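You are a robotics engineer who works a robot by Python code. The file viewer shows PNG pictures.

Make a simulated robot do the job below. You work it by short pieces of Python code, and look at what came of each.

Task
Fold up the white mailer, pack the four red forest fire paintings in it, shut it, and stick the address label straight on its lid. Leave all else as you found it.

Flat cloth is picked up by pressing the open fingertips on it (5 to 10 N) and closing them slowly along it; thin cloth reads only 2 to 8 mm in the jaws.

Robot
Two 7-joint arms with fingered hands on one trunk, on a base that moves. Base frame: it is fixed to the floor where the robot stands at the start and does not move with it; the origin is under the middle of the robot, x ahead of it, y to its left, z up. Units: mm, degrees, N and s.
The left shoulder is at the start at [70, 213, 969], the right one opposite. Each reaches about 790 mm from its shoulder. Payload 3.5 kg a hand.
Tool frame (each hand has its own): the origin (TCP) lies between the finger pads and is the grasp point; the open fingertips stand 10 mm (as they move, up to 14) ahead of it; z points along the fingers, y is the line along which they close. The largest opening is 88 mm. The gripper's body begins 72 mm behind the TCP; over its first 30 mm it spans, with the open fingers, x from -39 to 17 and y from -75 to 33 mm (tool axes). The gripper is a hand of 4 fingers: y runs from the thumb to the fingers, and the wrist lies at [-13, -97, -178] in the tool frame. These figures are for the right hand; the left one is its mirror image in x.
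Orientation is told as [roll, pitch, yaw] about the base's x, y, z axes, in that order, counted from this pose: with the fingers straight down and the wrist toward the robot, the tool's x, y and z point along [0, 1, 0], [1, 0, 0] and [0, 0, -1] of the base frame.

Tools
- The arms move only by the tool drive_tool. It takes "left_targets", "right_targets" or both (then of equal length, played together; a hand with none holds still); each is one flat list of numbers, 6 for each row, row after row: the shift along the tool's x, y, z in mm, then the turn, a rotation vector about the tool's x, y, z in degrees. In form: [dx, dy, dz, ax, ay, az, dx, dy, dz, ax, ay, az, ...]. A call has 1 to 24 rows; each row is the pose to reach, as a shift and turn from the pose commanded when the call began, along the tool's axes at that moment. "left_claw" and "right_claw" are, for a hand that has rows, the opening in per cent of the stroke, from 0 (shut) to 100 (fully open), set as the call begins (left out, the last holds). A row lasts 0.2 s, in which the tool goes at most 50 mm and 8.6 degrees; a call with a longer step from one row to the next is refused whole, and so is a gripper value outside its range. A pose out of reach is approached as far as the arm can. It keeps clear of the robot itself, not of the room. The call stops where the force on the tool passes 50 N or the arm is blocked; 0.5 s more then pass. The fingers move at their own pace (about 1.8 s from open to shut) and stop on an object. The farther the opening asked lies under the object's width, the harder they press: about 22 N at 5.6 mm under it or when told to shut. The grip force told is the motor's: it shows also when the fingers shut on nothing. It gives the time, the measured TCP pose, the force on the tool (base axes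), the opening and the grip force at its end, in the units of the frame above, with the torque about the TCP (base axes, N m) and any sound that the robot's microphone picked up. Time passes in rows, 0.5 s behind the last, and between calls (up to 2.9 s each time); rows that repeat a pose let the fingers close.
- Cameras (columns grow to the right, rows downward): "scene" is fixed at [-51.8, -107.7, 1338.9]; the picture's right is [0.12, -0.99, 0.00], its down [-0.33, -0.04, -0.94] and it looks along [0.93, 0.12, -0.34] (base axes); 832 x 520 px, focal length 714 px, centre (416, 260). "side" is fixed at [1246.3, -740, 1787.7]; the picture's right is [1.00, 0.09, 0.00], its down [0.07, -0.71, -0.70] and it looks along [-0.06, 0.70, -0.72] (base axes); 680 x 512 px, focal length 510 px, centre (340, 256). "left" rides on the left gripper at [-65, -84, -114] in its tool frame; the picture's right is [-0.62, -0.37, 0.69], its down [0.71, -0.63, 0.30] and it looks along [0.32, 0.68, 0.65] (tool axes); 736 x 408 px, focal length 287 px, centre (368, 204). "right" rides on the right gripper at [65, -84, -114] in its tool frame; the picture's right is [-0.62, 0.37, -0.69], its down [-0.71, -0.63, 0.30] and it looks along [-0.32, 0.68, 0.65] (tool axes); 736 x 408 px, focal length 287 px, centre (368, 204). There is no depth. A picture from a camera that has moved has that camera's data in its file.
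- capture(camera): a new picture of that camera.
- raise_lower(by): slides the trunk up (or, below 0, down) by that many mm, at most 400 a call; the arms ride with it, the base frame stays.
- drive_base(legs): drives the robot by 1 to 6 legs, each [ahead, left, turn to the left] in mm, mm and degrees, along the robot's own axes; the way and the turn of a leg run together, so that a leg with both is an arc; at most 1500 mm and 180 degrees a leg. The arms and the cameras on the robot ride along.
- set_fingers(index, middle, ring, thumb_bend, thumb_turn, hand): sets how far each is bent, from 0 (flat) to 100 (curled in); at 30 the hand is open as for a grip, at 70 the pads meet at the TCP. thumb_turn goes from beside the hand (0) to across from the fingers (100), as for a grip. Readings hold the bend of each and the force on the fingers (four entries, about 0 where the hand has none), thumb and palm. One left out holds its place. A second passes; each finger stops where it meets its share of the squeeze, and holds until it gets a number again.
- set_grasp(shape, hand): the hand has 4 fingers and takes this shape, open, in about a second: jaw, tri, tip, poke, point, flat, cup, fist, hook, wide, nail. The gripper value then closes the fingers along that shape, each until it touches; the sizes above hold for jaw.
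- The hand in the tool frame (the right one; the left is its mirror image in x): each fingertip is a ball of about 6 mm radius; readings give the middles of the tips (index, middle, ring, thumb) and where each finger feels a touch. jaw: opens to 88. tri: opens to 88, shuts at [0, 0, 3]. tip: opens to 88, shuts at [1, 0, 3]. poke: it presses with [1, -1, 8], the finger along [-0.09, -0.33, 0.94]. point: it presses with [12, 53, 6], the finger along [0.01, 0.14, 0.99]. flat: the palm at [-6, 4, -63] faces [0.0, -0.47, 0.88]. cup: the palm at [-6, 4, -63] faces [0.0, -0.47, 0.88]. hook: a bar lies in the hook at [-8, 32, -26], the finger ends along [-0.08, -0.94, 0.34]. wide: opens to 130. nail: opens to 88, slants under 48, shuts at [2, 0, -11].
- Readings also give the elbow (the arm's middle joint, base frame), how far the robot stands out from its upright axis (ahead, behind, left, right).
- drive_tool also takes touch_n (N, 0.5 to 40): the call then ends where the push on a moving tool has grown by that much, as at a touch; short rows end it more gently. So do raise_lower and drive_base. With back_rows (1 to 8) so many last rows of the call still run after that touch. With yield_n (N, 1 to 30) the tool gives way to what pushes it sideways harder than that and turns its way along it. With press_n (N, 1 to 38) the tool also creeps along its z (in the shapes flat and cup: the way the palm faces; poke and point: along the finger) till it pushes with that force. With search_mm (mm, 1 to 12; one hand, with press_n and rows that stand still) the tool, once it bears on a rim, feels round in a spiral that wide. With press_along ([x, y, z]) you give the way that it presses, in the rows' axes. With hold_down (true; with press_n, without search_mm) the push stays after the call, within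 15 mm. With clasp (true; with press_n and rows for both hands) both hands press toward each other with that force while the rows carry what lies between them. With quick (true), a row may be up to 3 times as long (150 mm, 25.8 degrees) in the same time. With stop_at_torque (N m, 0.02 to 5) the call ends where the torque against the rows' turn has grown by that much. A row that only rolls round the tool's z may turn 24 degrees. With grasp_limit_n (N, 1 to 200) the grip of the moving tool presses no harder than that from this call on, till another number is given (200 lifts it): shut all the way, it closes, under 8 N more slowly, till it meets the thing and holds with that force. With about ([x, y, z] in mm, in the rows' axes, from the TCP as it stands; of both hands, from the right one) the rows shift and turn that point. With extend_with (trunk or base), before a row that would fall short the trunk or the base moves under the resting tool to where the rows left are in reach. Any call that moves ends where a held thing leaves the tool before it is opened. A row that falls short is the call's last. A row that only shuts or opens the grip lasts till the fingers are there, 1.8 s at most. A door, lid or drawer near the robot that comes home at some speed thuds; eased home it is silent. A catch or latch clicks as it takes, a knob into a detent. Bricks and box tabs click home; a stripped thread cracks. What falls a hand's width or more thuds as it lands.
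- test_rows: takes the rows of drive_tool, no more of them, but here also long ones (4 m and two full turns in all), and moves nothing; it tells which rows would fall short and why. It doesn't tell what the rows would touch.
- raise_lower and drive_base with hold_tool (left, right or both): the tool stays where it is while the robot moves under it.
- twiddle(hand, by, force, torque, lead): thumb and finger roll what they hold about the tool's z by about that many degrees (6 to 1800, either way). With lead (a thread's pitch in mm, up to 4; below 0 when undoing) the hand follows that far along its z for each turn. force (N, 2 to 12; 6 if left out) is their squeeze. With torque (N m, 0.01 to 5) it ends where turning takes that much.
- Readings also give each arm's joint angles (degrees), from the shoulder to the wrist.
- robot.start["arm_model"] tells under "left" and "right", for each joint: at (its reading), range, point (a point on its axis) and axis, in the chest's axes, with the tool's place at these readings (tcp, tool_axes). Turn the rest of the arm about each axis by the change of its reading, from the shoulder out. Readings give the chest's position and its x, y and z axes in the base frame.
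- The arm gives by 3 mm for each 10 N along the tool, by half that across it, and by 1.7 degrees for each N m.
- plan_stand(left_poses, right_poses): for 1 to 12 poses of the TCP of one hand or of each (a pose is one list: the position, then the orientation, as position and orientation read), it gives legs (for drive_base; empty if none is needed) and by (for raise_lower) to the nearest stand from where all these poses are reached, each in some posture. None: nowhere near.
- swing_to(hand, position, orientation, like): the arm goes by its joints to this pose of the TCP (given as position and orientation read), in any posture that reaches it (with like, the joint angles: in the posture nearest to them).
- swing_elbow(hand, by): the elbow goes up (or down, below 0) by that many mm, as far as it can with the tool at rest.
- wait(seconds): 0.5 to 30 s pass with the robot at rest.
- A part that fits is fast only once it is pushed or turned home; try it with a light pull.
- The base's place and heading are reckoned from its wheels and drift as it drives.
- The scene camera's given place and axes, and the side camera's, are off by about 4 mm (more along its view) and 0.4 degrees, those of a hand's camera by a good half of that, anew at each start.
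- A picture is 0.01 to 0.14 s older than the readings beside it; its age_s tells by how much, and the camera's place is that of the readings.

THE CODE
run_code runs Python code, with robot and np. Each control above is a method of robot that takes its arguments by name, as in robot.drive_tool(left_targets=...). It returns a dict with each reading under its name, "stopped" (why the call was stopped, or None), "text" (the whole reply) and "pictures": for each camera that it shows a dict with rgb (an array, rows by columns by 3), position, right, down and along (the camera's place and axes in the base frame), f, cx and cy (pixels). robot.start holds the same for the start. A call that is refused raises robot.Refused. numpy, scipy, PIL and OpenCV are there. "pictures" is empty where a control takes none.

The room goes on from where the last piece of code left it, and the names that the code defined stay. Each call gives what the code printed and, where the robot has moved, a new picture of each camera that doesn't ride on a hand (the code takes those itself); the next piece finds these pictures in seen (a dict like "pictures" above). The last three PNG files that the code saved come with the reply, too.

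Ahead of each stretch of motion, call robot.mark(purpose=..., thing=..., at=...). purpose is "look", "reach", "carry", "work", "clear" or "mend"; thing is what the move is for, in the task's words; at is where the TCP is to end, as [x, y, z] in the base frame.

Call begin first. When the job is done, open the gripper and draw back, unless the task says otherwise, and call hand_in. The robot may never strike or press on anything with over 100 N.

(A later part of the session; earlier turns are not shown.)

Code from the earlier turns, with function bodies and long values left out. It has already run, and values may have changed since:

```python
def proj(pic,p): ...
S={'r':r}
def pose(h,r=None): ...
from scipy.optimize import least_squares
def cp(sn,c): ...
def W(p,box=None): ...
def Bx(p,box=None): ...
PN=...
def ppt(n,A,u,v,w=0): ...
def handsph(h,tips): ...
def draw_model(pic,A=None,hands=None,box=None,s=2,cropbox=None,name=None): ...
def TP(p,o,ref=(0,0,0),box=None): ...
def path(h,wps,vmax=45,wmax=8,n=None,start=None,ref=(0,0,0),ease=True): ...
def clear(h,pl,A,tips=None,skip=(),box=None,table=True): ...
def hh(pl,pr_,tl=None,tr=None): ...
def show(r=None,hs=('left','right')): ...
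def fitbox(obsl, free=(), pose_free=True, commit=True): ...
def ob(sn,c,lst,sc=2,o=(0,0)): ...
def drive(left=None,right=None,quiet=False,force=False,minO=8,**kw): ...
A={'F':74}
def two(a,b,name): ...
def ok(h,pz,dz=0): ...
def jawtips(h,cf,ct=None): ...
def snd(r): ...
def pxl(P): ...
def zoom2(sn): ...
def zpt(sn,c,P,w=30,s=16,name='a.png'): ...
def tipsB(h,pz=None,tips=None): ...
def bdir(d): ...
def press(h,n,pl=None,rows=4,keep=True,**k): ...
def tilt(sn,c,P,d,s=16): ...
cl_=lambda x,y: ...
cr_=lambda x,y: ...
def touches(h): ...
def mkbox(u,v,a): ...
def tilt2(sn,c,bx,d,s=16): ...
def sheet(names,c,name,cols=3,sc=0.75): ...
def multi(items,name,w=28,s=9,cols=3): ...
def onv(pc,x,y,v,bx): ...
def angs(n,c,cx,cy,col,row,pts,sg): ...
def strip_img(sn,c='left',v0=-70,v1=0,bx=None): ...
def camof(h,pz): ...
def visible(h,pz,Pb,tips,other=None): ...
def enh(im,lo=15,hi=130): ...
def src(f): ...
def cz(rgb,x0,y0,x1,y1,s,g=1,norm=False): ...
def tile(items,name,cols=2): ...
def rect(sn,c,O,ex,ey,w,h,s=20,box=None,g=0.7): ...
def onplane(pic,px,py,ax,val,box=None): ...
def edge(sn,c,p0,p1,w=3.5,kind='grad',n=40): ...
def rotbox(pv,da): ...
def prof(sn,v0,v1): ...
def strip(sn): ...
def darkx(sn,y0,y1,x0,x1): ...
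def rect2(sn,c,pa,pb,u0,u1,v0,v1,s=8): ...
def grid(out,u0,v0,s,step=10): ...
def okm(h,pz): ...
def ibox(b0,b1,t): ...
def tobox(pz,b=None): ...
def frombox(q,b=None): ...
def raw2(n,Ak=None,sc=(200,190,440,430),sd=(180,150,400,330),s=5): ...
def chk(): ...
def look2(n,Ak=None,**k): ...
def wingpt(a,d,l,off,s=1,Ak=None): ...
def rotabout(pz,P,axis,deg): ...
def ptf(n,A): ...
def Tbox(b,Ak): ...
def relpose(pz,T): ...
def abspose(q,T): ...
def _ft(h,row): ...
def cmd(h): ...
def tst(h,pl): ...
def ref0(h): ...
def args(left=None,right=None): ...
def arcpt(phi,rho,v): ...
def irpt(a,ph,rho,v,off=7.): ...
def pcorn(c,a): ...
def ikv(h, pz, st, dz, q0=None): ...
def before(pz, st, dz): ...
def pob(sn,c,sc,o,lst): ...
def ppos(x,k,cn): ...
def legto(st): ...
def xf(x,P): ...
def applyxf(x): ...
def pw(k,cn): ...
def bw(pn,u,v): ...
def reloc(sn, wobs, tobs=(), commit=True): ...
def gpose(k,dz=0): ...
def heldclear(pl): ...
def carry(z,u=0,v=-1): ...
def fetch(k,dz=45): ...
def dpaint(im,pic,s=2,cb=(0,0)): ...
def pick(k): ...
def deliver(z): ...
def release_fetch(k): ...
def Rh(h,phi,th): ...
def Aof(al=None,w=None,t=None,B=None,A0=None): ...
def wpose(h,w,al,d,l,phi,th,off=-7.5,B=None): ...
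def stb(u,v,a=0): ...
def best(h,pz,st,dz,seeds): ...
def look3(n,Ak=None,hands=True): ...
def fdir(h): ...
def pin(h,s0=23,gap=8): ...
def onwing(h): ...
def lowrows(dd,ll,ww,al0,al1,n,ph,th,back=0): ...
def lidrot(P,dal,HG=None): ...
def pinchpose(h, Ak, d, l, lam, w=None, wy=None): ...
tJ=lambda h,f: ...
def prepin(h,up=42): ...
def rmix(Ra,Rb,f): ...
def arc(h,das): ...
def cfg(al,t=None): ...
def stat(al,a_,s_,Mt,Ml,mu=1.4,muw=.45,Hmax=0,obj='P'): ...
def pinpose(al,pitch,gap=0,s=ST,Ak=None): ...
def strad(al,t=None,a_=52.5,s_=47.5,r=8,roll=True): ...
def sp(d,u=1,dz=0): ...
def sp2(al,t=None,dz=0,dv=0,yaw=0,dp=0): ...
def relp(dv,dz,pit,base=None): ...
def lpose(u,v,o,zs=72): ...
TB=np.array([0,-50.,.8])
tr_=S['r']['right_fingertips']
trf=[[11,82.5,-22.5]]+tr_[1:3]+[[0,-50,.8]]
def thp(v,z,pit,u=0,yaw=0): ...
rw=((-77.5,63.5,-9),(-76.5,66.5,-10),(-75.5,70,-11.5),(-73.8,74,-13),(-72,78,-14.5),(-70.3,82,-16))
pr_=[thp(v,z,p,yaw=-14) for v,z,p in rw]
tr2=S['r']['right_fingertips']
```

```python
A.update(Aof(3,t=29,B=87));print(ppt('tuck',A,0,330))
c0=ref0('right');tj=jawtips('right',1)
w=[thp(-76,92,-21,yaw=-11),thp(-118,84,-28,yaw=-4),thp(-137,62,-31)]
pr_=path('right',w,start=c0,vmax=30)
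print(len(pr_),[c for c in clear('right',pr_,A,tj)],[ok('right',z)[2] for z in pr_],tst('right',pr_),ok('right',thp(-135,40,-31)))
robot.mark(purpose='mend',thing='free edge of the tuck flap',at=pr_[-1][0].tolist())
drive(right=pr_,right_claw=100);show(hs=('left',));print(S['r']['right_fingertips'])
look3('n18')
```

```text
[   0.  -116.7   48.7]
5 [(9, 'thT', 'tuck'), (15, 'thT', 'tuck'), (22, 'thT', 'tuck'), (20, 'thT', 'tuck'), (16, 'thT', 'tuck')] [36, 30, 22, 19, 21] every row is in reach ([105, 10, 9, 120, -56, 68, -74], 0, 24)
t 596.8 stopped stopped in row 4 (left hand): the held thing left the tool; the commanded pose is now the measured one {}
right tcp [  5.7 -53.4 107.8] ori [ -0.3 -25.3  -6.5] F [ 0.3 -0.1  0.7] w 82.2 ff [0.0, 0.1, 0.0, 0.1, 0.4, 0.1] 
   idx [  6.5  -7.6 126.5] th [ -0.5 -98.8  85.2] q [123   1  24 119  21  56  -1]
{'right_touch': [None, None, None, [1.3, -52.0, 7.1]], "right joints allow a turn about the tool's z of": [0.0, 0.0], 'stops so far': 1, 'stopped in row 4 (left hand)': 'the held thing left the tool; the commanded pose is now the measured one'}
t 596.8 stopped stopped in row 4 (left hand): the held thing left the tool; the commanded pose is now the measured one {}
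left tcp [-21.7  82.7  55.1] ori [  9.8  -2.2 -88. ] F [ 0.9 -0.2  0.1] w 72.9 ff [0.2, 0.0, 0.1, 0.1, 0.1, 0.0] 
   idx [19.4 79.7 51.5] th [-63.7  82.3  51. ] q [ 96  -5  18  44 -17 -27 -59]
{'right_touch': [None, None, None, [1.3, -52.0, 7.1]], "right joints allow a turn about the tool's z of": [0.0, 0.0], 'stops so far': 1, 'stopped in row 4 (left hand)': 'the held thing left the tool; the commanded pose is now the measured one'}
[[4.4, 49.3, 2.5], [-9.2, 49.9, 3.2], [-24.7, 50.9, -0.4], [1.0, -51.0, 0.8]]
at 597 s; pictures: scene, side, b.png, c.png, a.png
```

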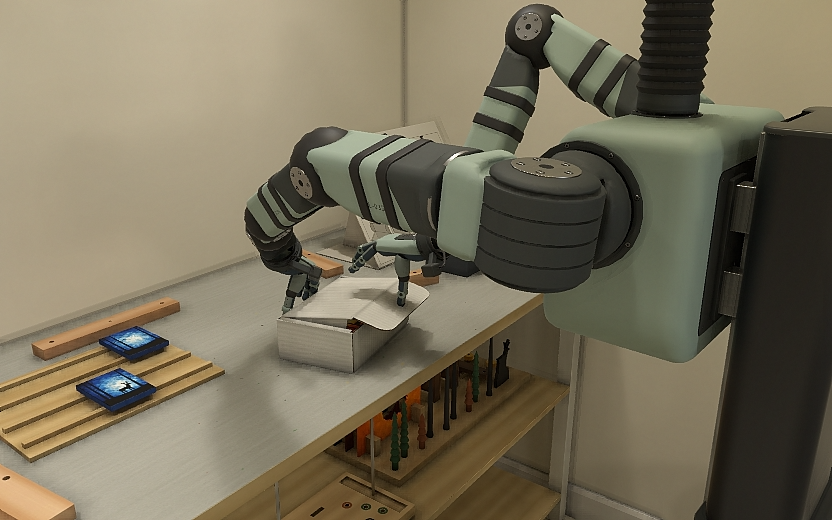

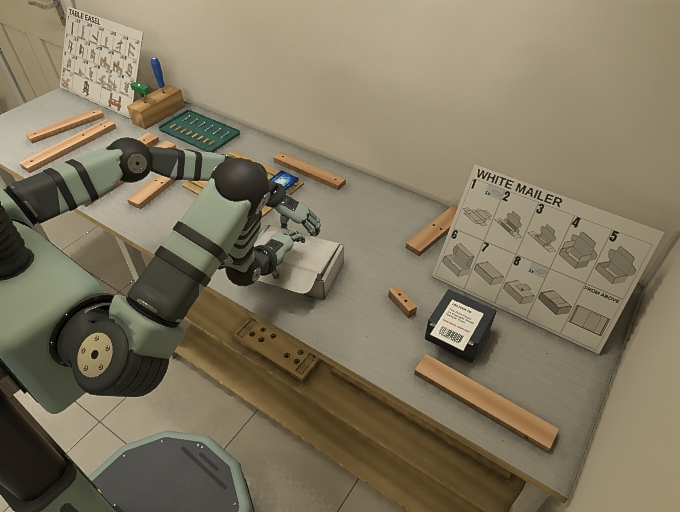

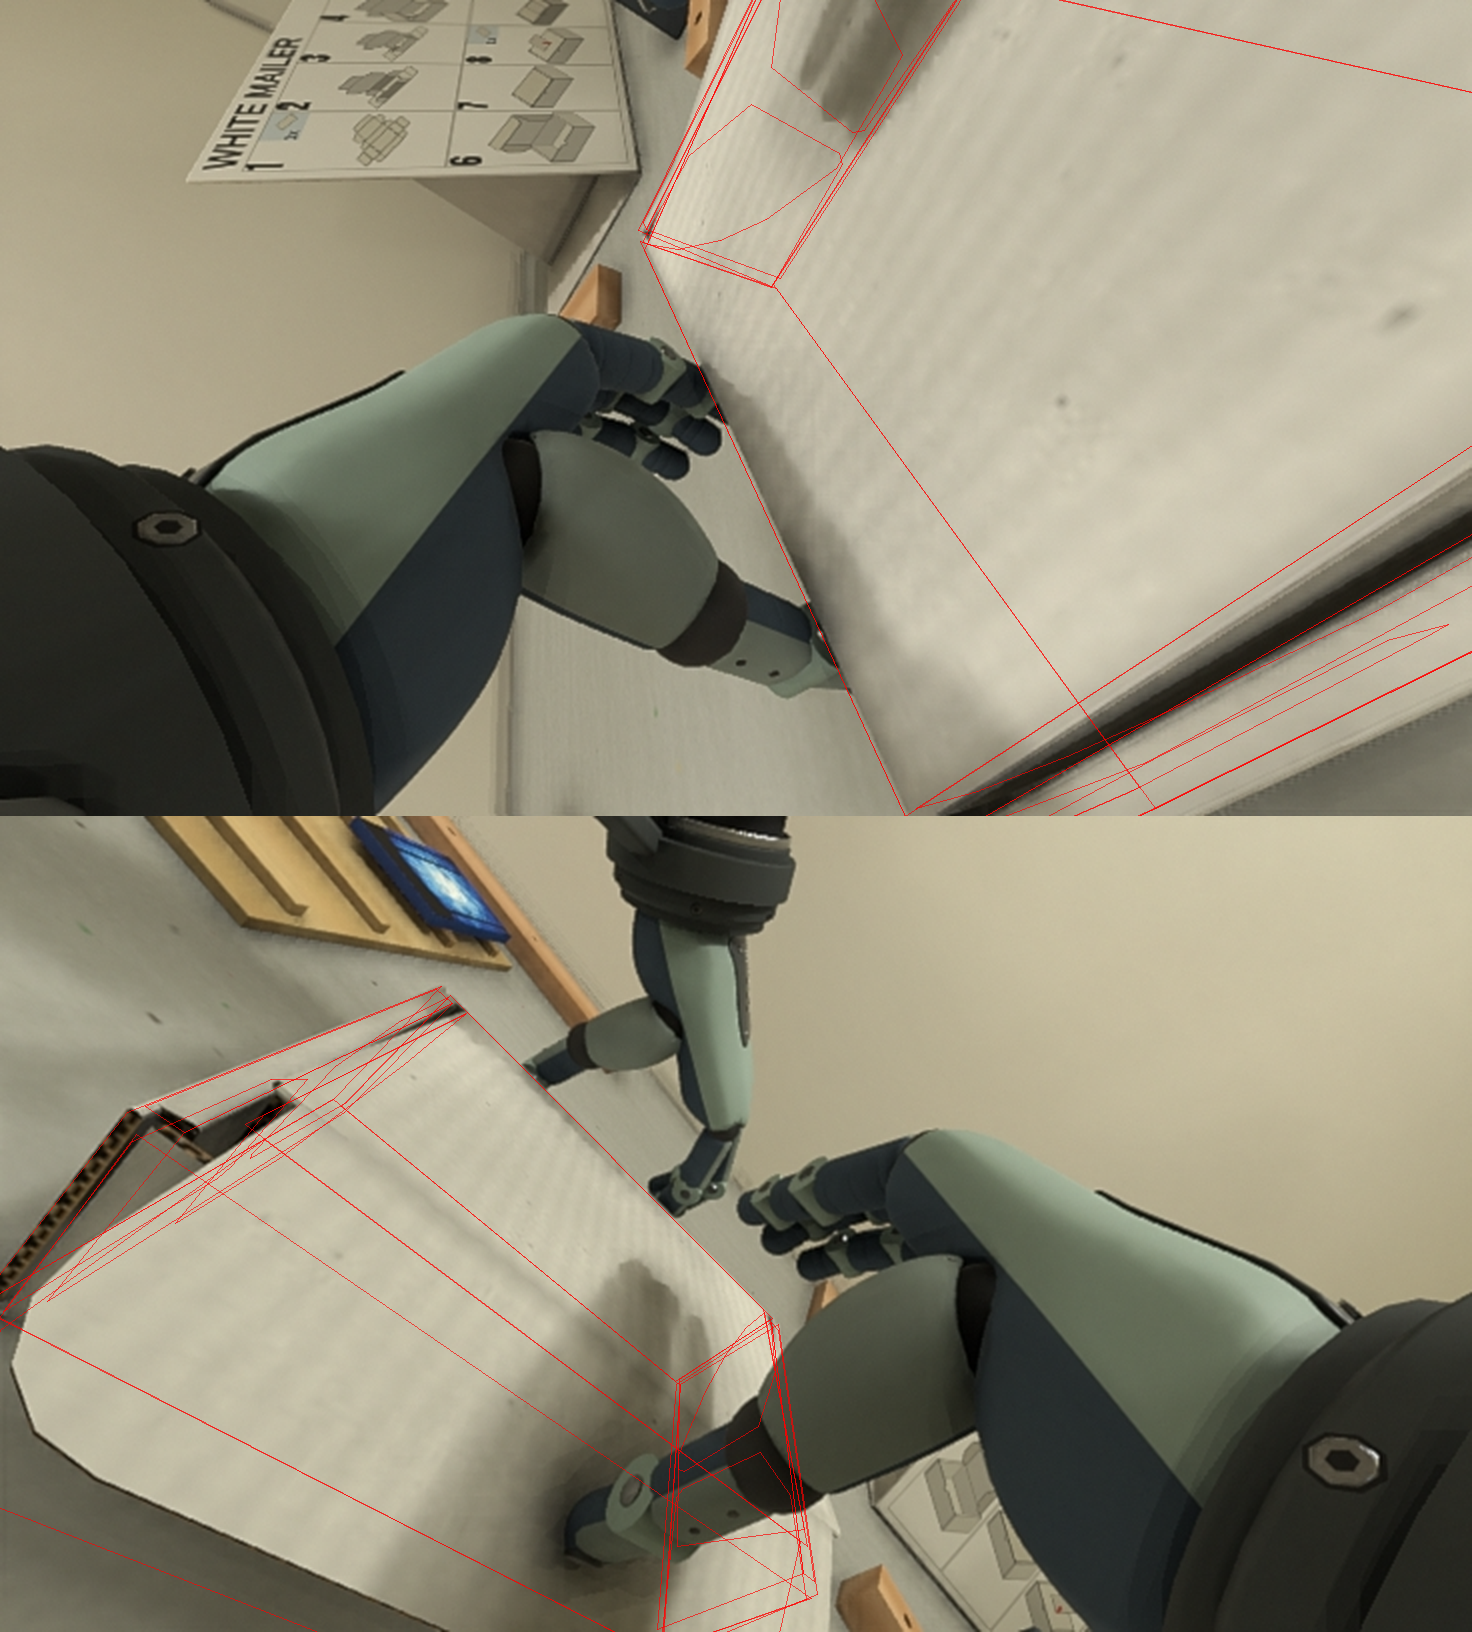

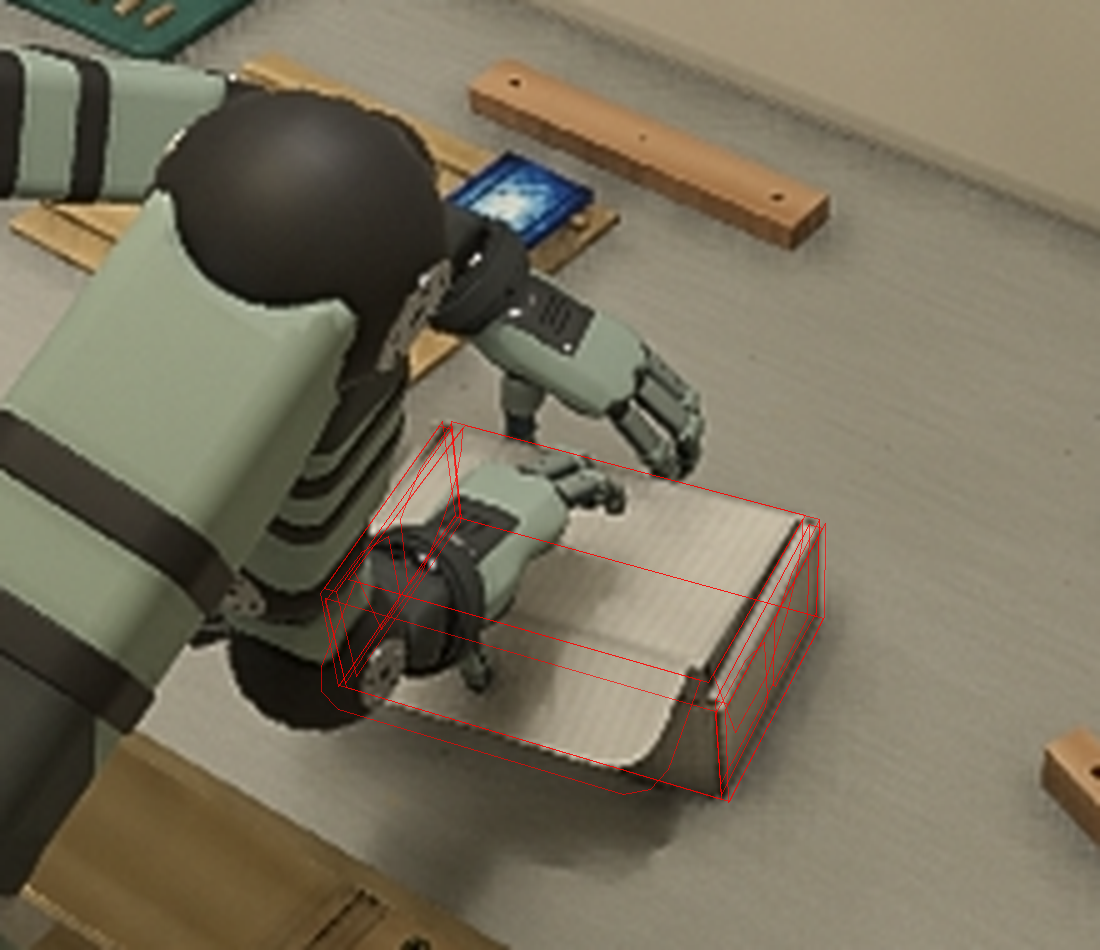

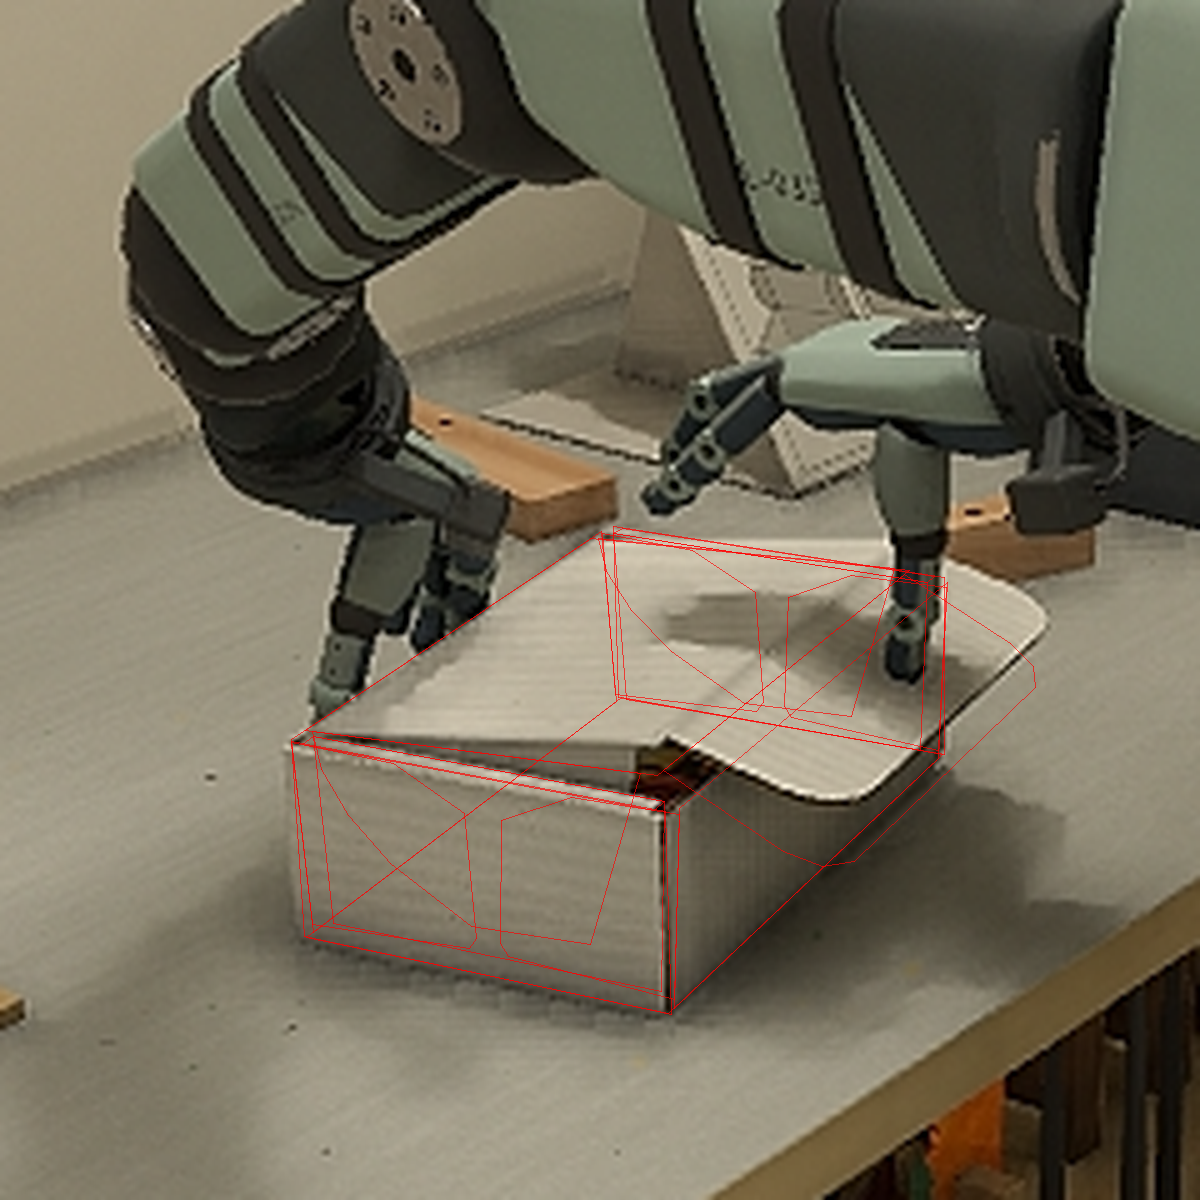

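```python
A.update(Aof(9,t=25,B=87))
o_=ob('n18','scene',[('base',-109,-67,670,1014),('base',-109,67,303,940),('lid',-97,266,667,738),('lid',-97,136,305,736),('F',-105,-137,682,810)],5,(220,170))
o_+=ob('n18','side',[('base',109,-67,724,800),('base',109,67,820,617),('lid',97,266,703,668),('lid',97,136,800,519)],5,(180,140))
o_+=ob('n18','right',[('lid',-97,266,275,1084-816),('lid',-97,136,465,1014-816),('F',-105,-137,150,1128-816),('lid',97,266,838,1538-816)])
o_+=ob('n18','left',[('lid',97,136,646,243)])
fitbox(o_,free=('B','lid','F'))
print(180-A['B']-A['lid'],ppt('lid',A,0,136),ppt('lid',A,0,266),ppt('F',A,0,-137))
# tuck tip edge: distance of picked edge pixels from the projected line
pcs={c:cp('n18',c) for c in ('right','scene','side')}
pts=[('right',np.array([96,1477-816])/2),('right',np.array([450,1630-816])/2),('right',np.array([250,1545-816])/2),('scene',np.array([220+880/5,170+785/5])),('scene',np.array([220+1025/5,170+650/5])),('side',np.array([180+420/5,140+713/5])),('side',np.array([180+610/5,140+766/5]))]
def f(x):
    a=dict(A,tuck=x[0]);out=[]
    for c,px in pts:
        e=proj(pcs[c],W(np.array([ppt('tuck',a,u,266+x[1]) for u in (-60,20)])));d=(e[1]-e[0])/np.linalg.norm(e[1]-e[0]);out.append(np.cross(d,px-e[0]))
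    return out
s_=least_squares(f,[25,64]);print(s_.x,np.round(s_.fun,1));A['tuck']=s_.x[0];print(ppt('tuck',A,0,266+s_.x[1]));show()
two(draw_model(cp('n18','left'),A,s=2),draw_model(cp('n18','right'),A,s=2),'b.png')
```

```text
box in BOX0 [-51.3  57.2   0. ] 9.44 {'B': np.float64(88.9), 'lid': np.float64(82.2), 'F': np.float64(88.6)} res [-0.4 -0.5  0.8 -1.1 -1.5  0.3  1.4 -0.4 -2.3 -0.5  0.8  0.2  0.7  0.2  0.6 -0.2  0.6  0.4  0.1  0.7 -0.5  1.  -0.5 -0.6  0.6 -0.4  2.2  0.7]
8.996048157467243 [ 0.  68.4 70. ] [  0.  -60.   90.3] [  0.  -68.7  71. ]
[30.  61.8] [ 0.4 -1.1  0.4  0.1 -0.1  0.5 -0.3]
[   0.  -117.7   68.1]
t 596.8 stopped stopped in row 4 (left hand): the held thing left the tool; the commanded pose is now the measured one {}
left tcp [-21.9  83.1  55.1] ori [  9.8  -2.2 -87.8] F [ 0.9 -0.2  0.1] w 72.9 ff [0.2, 0.0, 0.1, 0.1, 0.1, 0.0] 
   idx [19.2 80.3 51.5] th [-63.9  82.6  51. ] q [ 96  -5  18  44 -17 -27 -59]
right tcp [  6.  -52.9 107.8] ori [ -0.3 -25.3  -6.3] F [ 0.3 -0.1  0.7] w 82.2 ff [0.0, 0.1, 0.0, 0.1, 0.4, 0.1] 
   idx [  6.6  -7.  126.5] th [ -0.  -98.3  85.2] q [123   1  24 119  21  56  -1]
{'right_touch': [None, None, None, [1.3, -52.0, 7.1]], "right joints allow a turn about the tool's z of": [0.0, 0.0], 'stops so far': 1, 'stopped in row 4 (left hand)': 'the held thing left the tool; the commanded pose is now the measured one'}
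at 597 s; pictures: b.png
```

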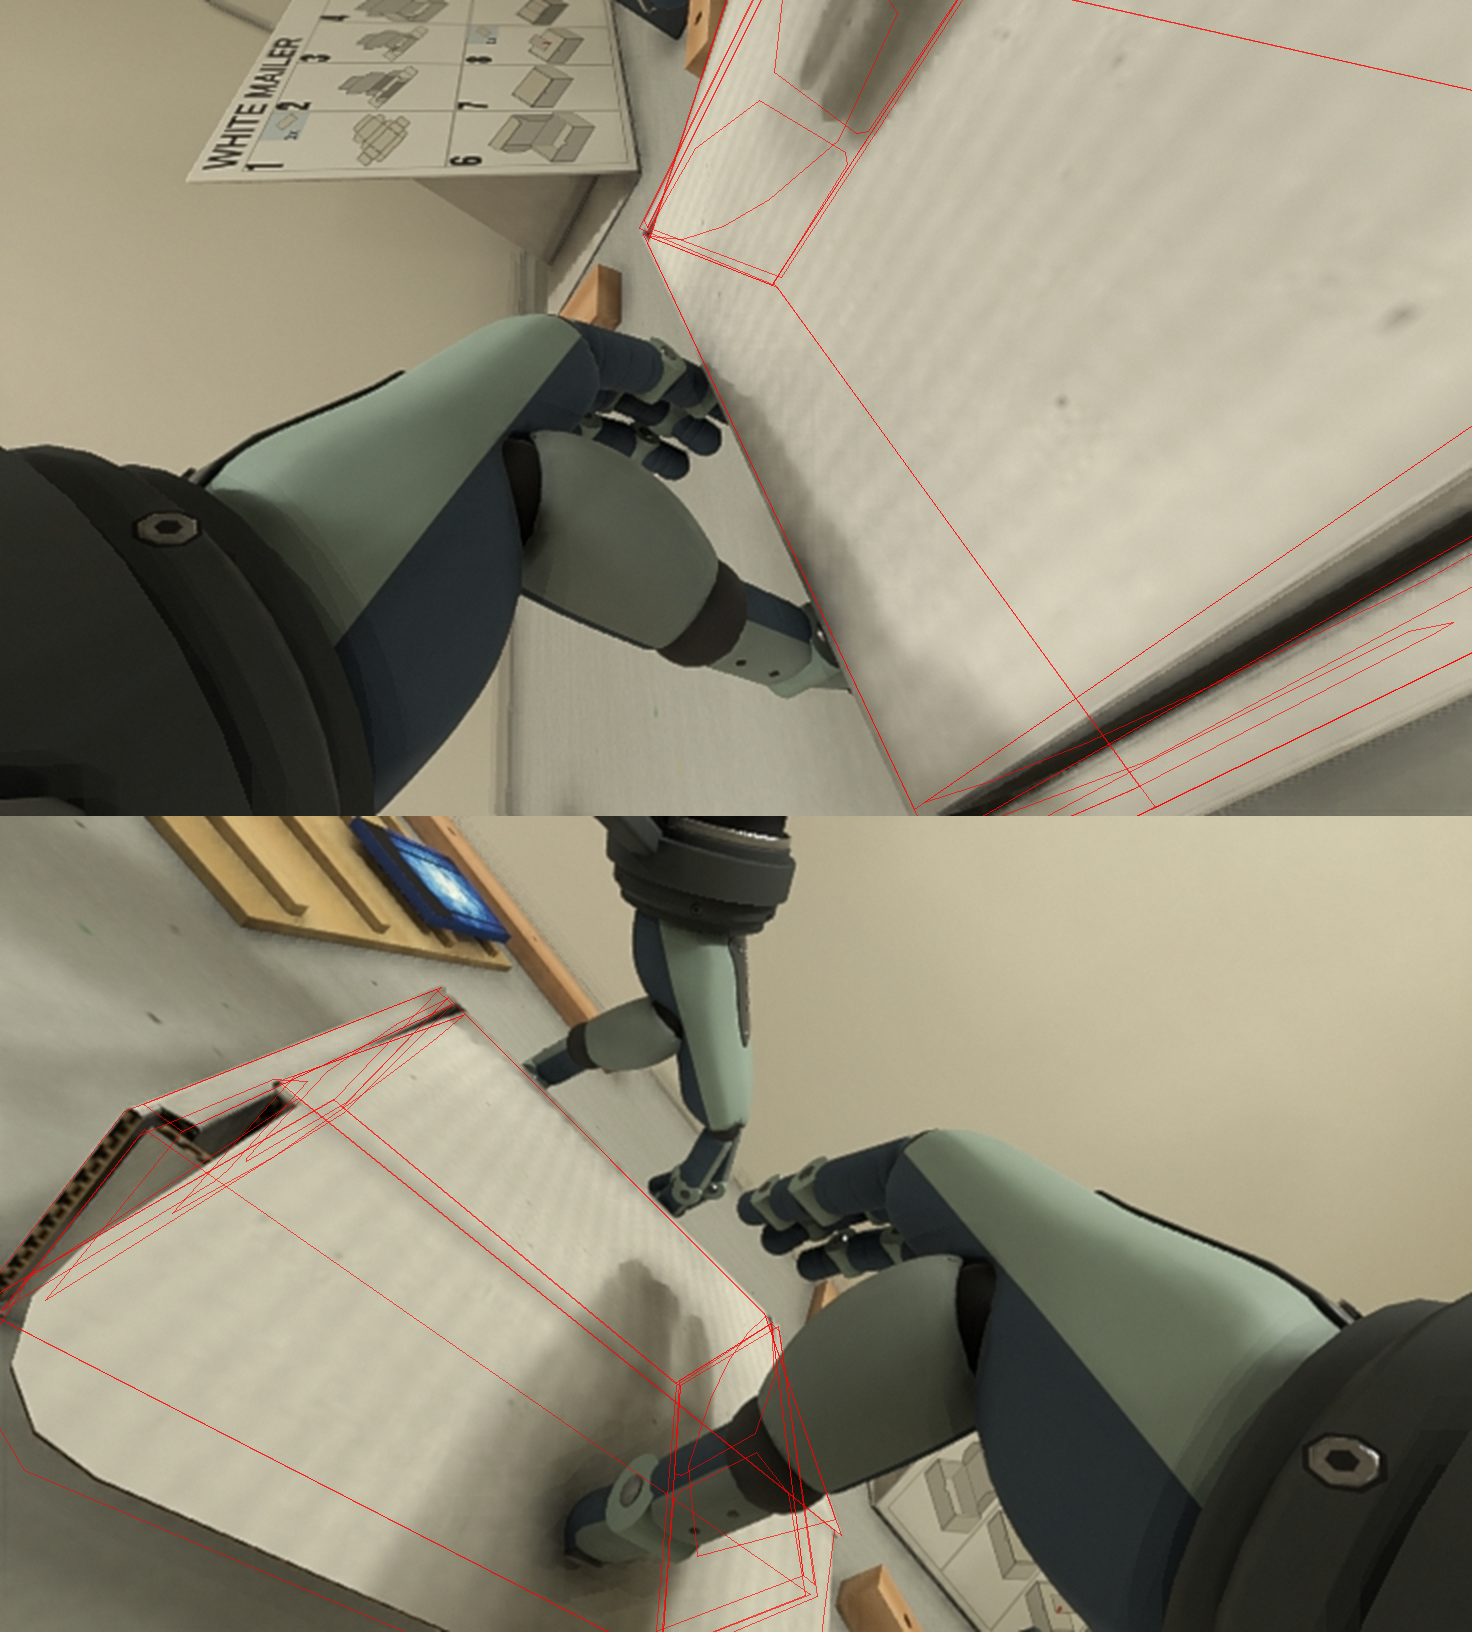

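```python
par,hp_,ax_,poly=PN['tuck'];PN['tuck']=(par,hp_,ax_,[(-93,266),(93,266),(93,308),(87,321),(74,328),(-74,328),(-87,321),(-93,308)])
rw=((-103,85,-19.5,-4.5),(-110,83.5,-14,-2.5),(-119,81,-12,-1),(-127,78.5,-12.5,0),(-130,74,-15,0),(-129.5,70.5,-17,0))
pr_=[thp(v,z,p,yaw=y) for v,z,p,y in rw]
robot.mark(purpose='reach',thing='free edge of the tuck flap',at=pr_[-1][0].tolist())
drive(right=pr_);show(hs=('left',));print(S['r']['right_fingertips'])
A.update(Aof(12,t=29));look3('n19')
```

```text
t 598.4 stopped None {}
right tcp [ -0.1 -83.9  89. ] ori [  0.2 -17.2  -0.3] F [-0.3  0.9  0.7] w 81.9 ff [0.6, 1.1, 0.0, 0.0, 0.1, 0.1] 
   idx [ -4.9 -35.2 101.7] th [   0.3 -131.4   73.1] q [124   4  19 122   5  49 -16]
{'right_touch': [[5.2, 47.7, 6.1], [-9.5, 48.9, 6.8], None, None], "right joints allow a turn about the tool's z of": [240.0, -160.0], 'stops so far': 1}
t 598.4 stopped None {}
left tcp [-21.9  82.8  55.6] ori [  9.9  -2.2 -87.8] F [-0.4 -0.8  0.4] w 73.4 ff [0.1, 0.0, 0.0, 0.1, 0.1, 0.0] 
   idx [19.2 80.  52. ] th [-63.9  81.6  50.7] q [ 96  -5  18  44 -17 -27 -59]
{'right_touch': [[5.2, 47.7, 6.1], [-9.5, 48.9, 6.8], None, None], "right joints allow a turn about the tool's z of": [240.0, -160.0], 'stops so far': 1}
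[[5.1, 50.3, 2.2], [-8.6, 51.5, 2.2], [-24.7, 50.9, -0.4], [-0.6, -50.0, 1.1]]
at 599 s; pictures: scene, side, b.png, c.png, a.png
```

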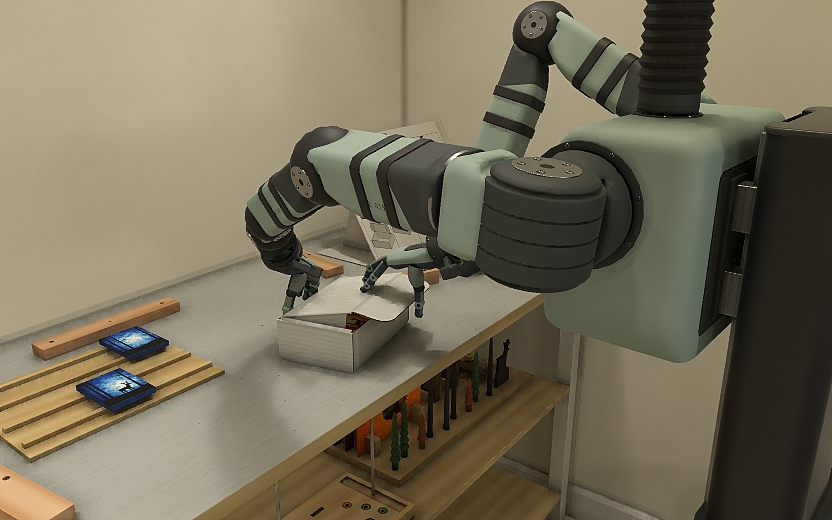

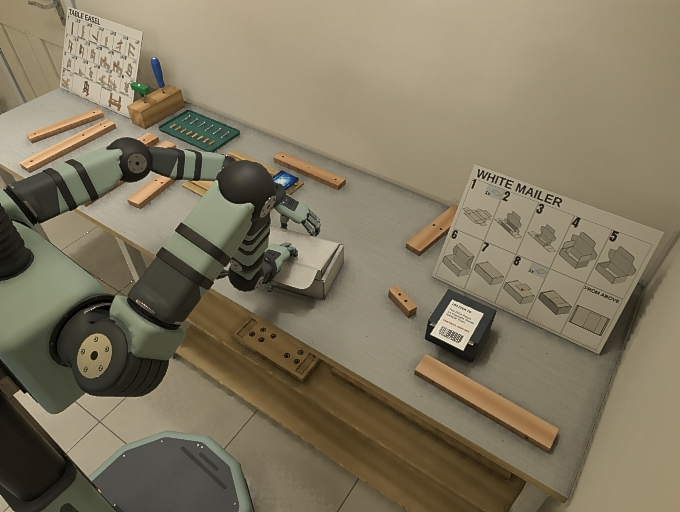

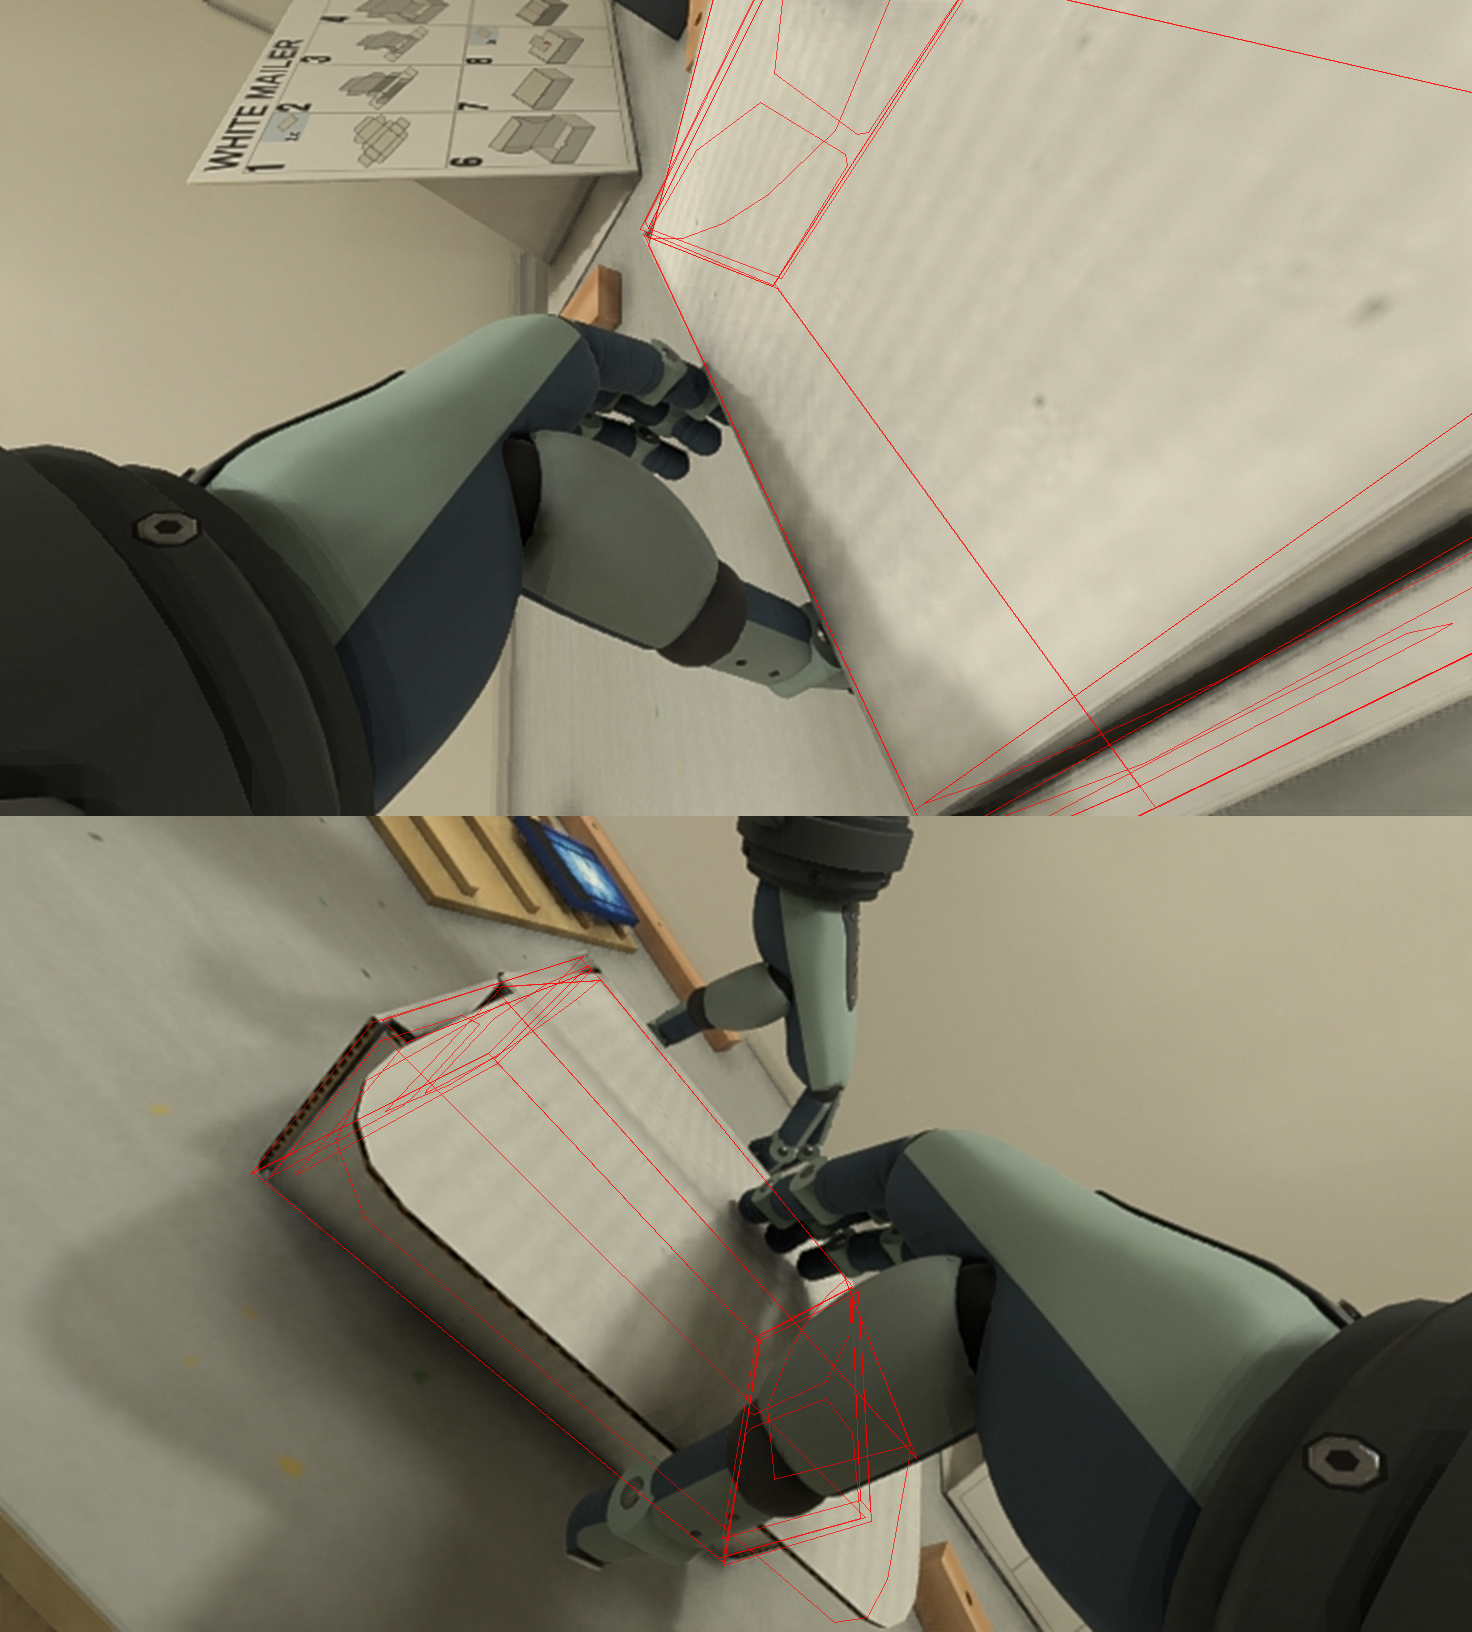

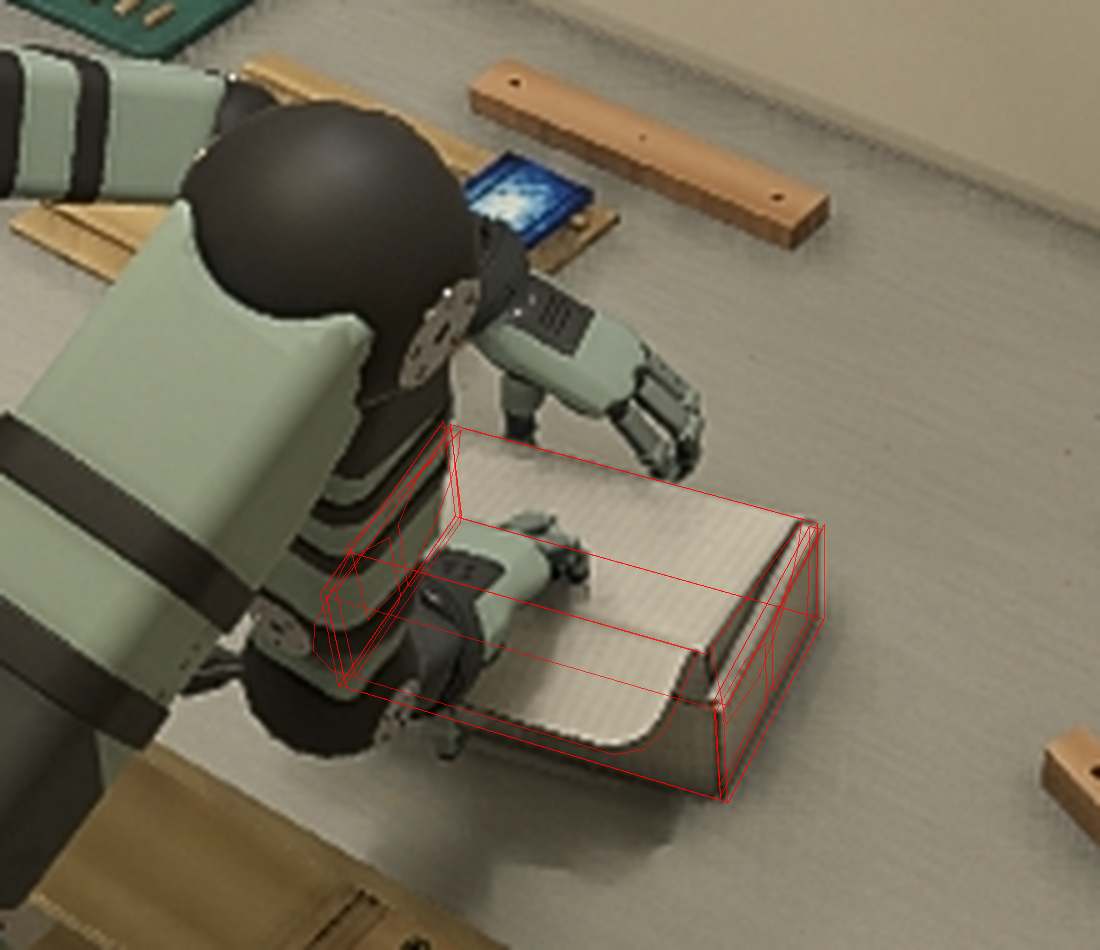

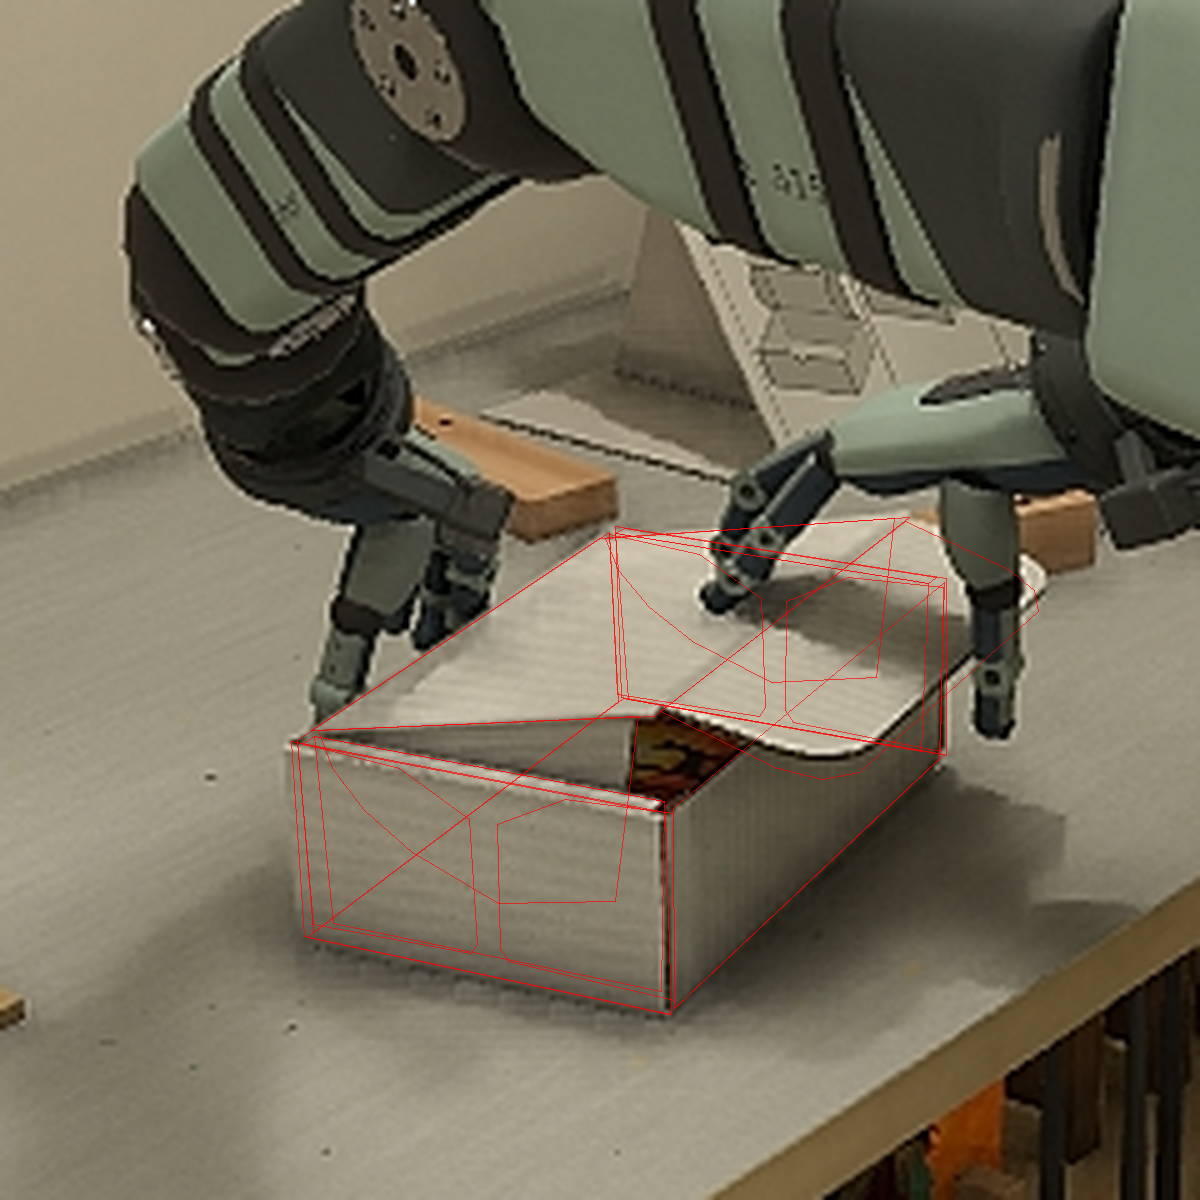

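```python
rw=((-127,76,-15.5),(-123.5,77,-16),(-120,77,-17.5),(-116,77,-20),(-111,77,-22.5),(-105,77,-24.5),(-98,77,-25.5),(-91,77,-25.5))
pr_=[thp(v,z,p) for v,z,p in rw]
robot.mark(purpose='work',thing='tuck flap of the mailer lid',at=thp(-63,76,-25)[0].tolist())
drive(right=pr_);show(hs=('left',));print(S['r']['right_fingertips'])
A.update(Aof(27,t=72,B=87));look3('n20')
```

```text
t 600.7 stopped None {}
right tcp [ -0.6 -49.   96.2] ori [ -0.1 -25.2   0.1] F [ 0.7 -5.3  1.2] w 82.1 ff [0.6, 0.8, 0.0, 0.1, 5.9, 0.0] 
   idx [ -5.7  -4.  115.8] th [  0.1 -93.8  73.9] q [121   2  17 117  -2  55 -21]
{'left_touch': [[-10.5, 41.2, -15.0], None, None, [-5.4, -42.8, -16.1]], 'right_touch': [[4.4, 44.4, 5.6], [-10.3, 46.0, 7.0], None, [0.9, -43.6, -12.2]], "right joints allow a turn about the tool's z of": [0.0, -150.0], 'stops so far': 1}
t 600.7 stopped None {}
left tcp [-23.1  86.3  56.4] ori [ 10.   -2.  -87.4] F [-0.1  5.3 -0.2] w 70.1 ff [4.4, 0.1, 0.0, 0.1, 2.1, 0.0] 
   idx [18.1 83.8 54.2] th [-65.1  85.7  53.1] q [ 96  -5  18  43 -17 -27 -59]
{'left_touch': [[-10.5, 41.2, -15.0], None, None, [-5.4, -42.8, -16.1]], 'right_touch': [[4.4, 44.4, 5.6], [-10.3, 46.0, 7.0], None, [0.9, -43.6, -12.2]], "right joints allow a turn about the tool's z of": [0.0, -150.0], 'stops so far': 1}
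[[5.0, 49.1, 1.4], [-10.2, 50.4, 4.4], [-24.7, 50.9, -0.4], [-0.6, -50.0, 1.1]]
at 601 s; pictures: scene, side, b.png, c.png, a.png
```

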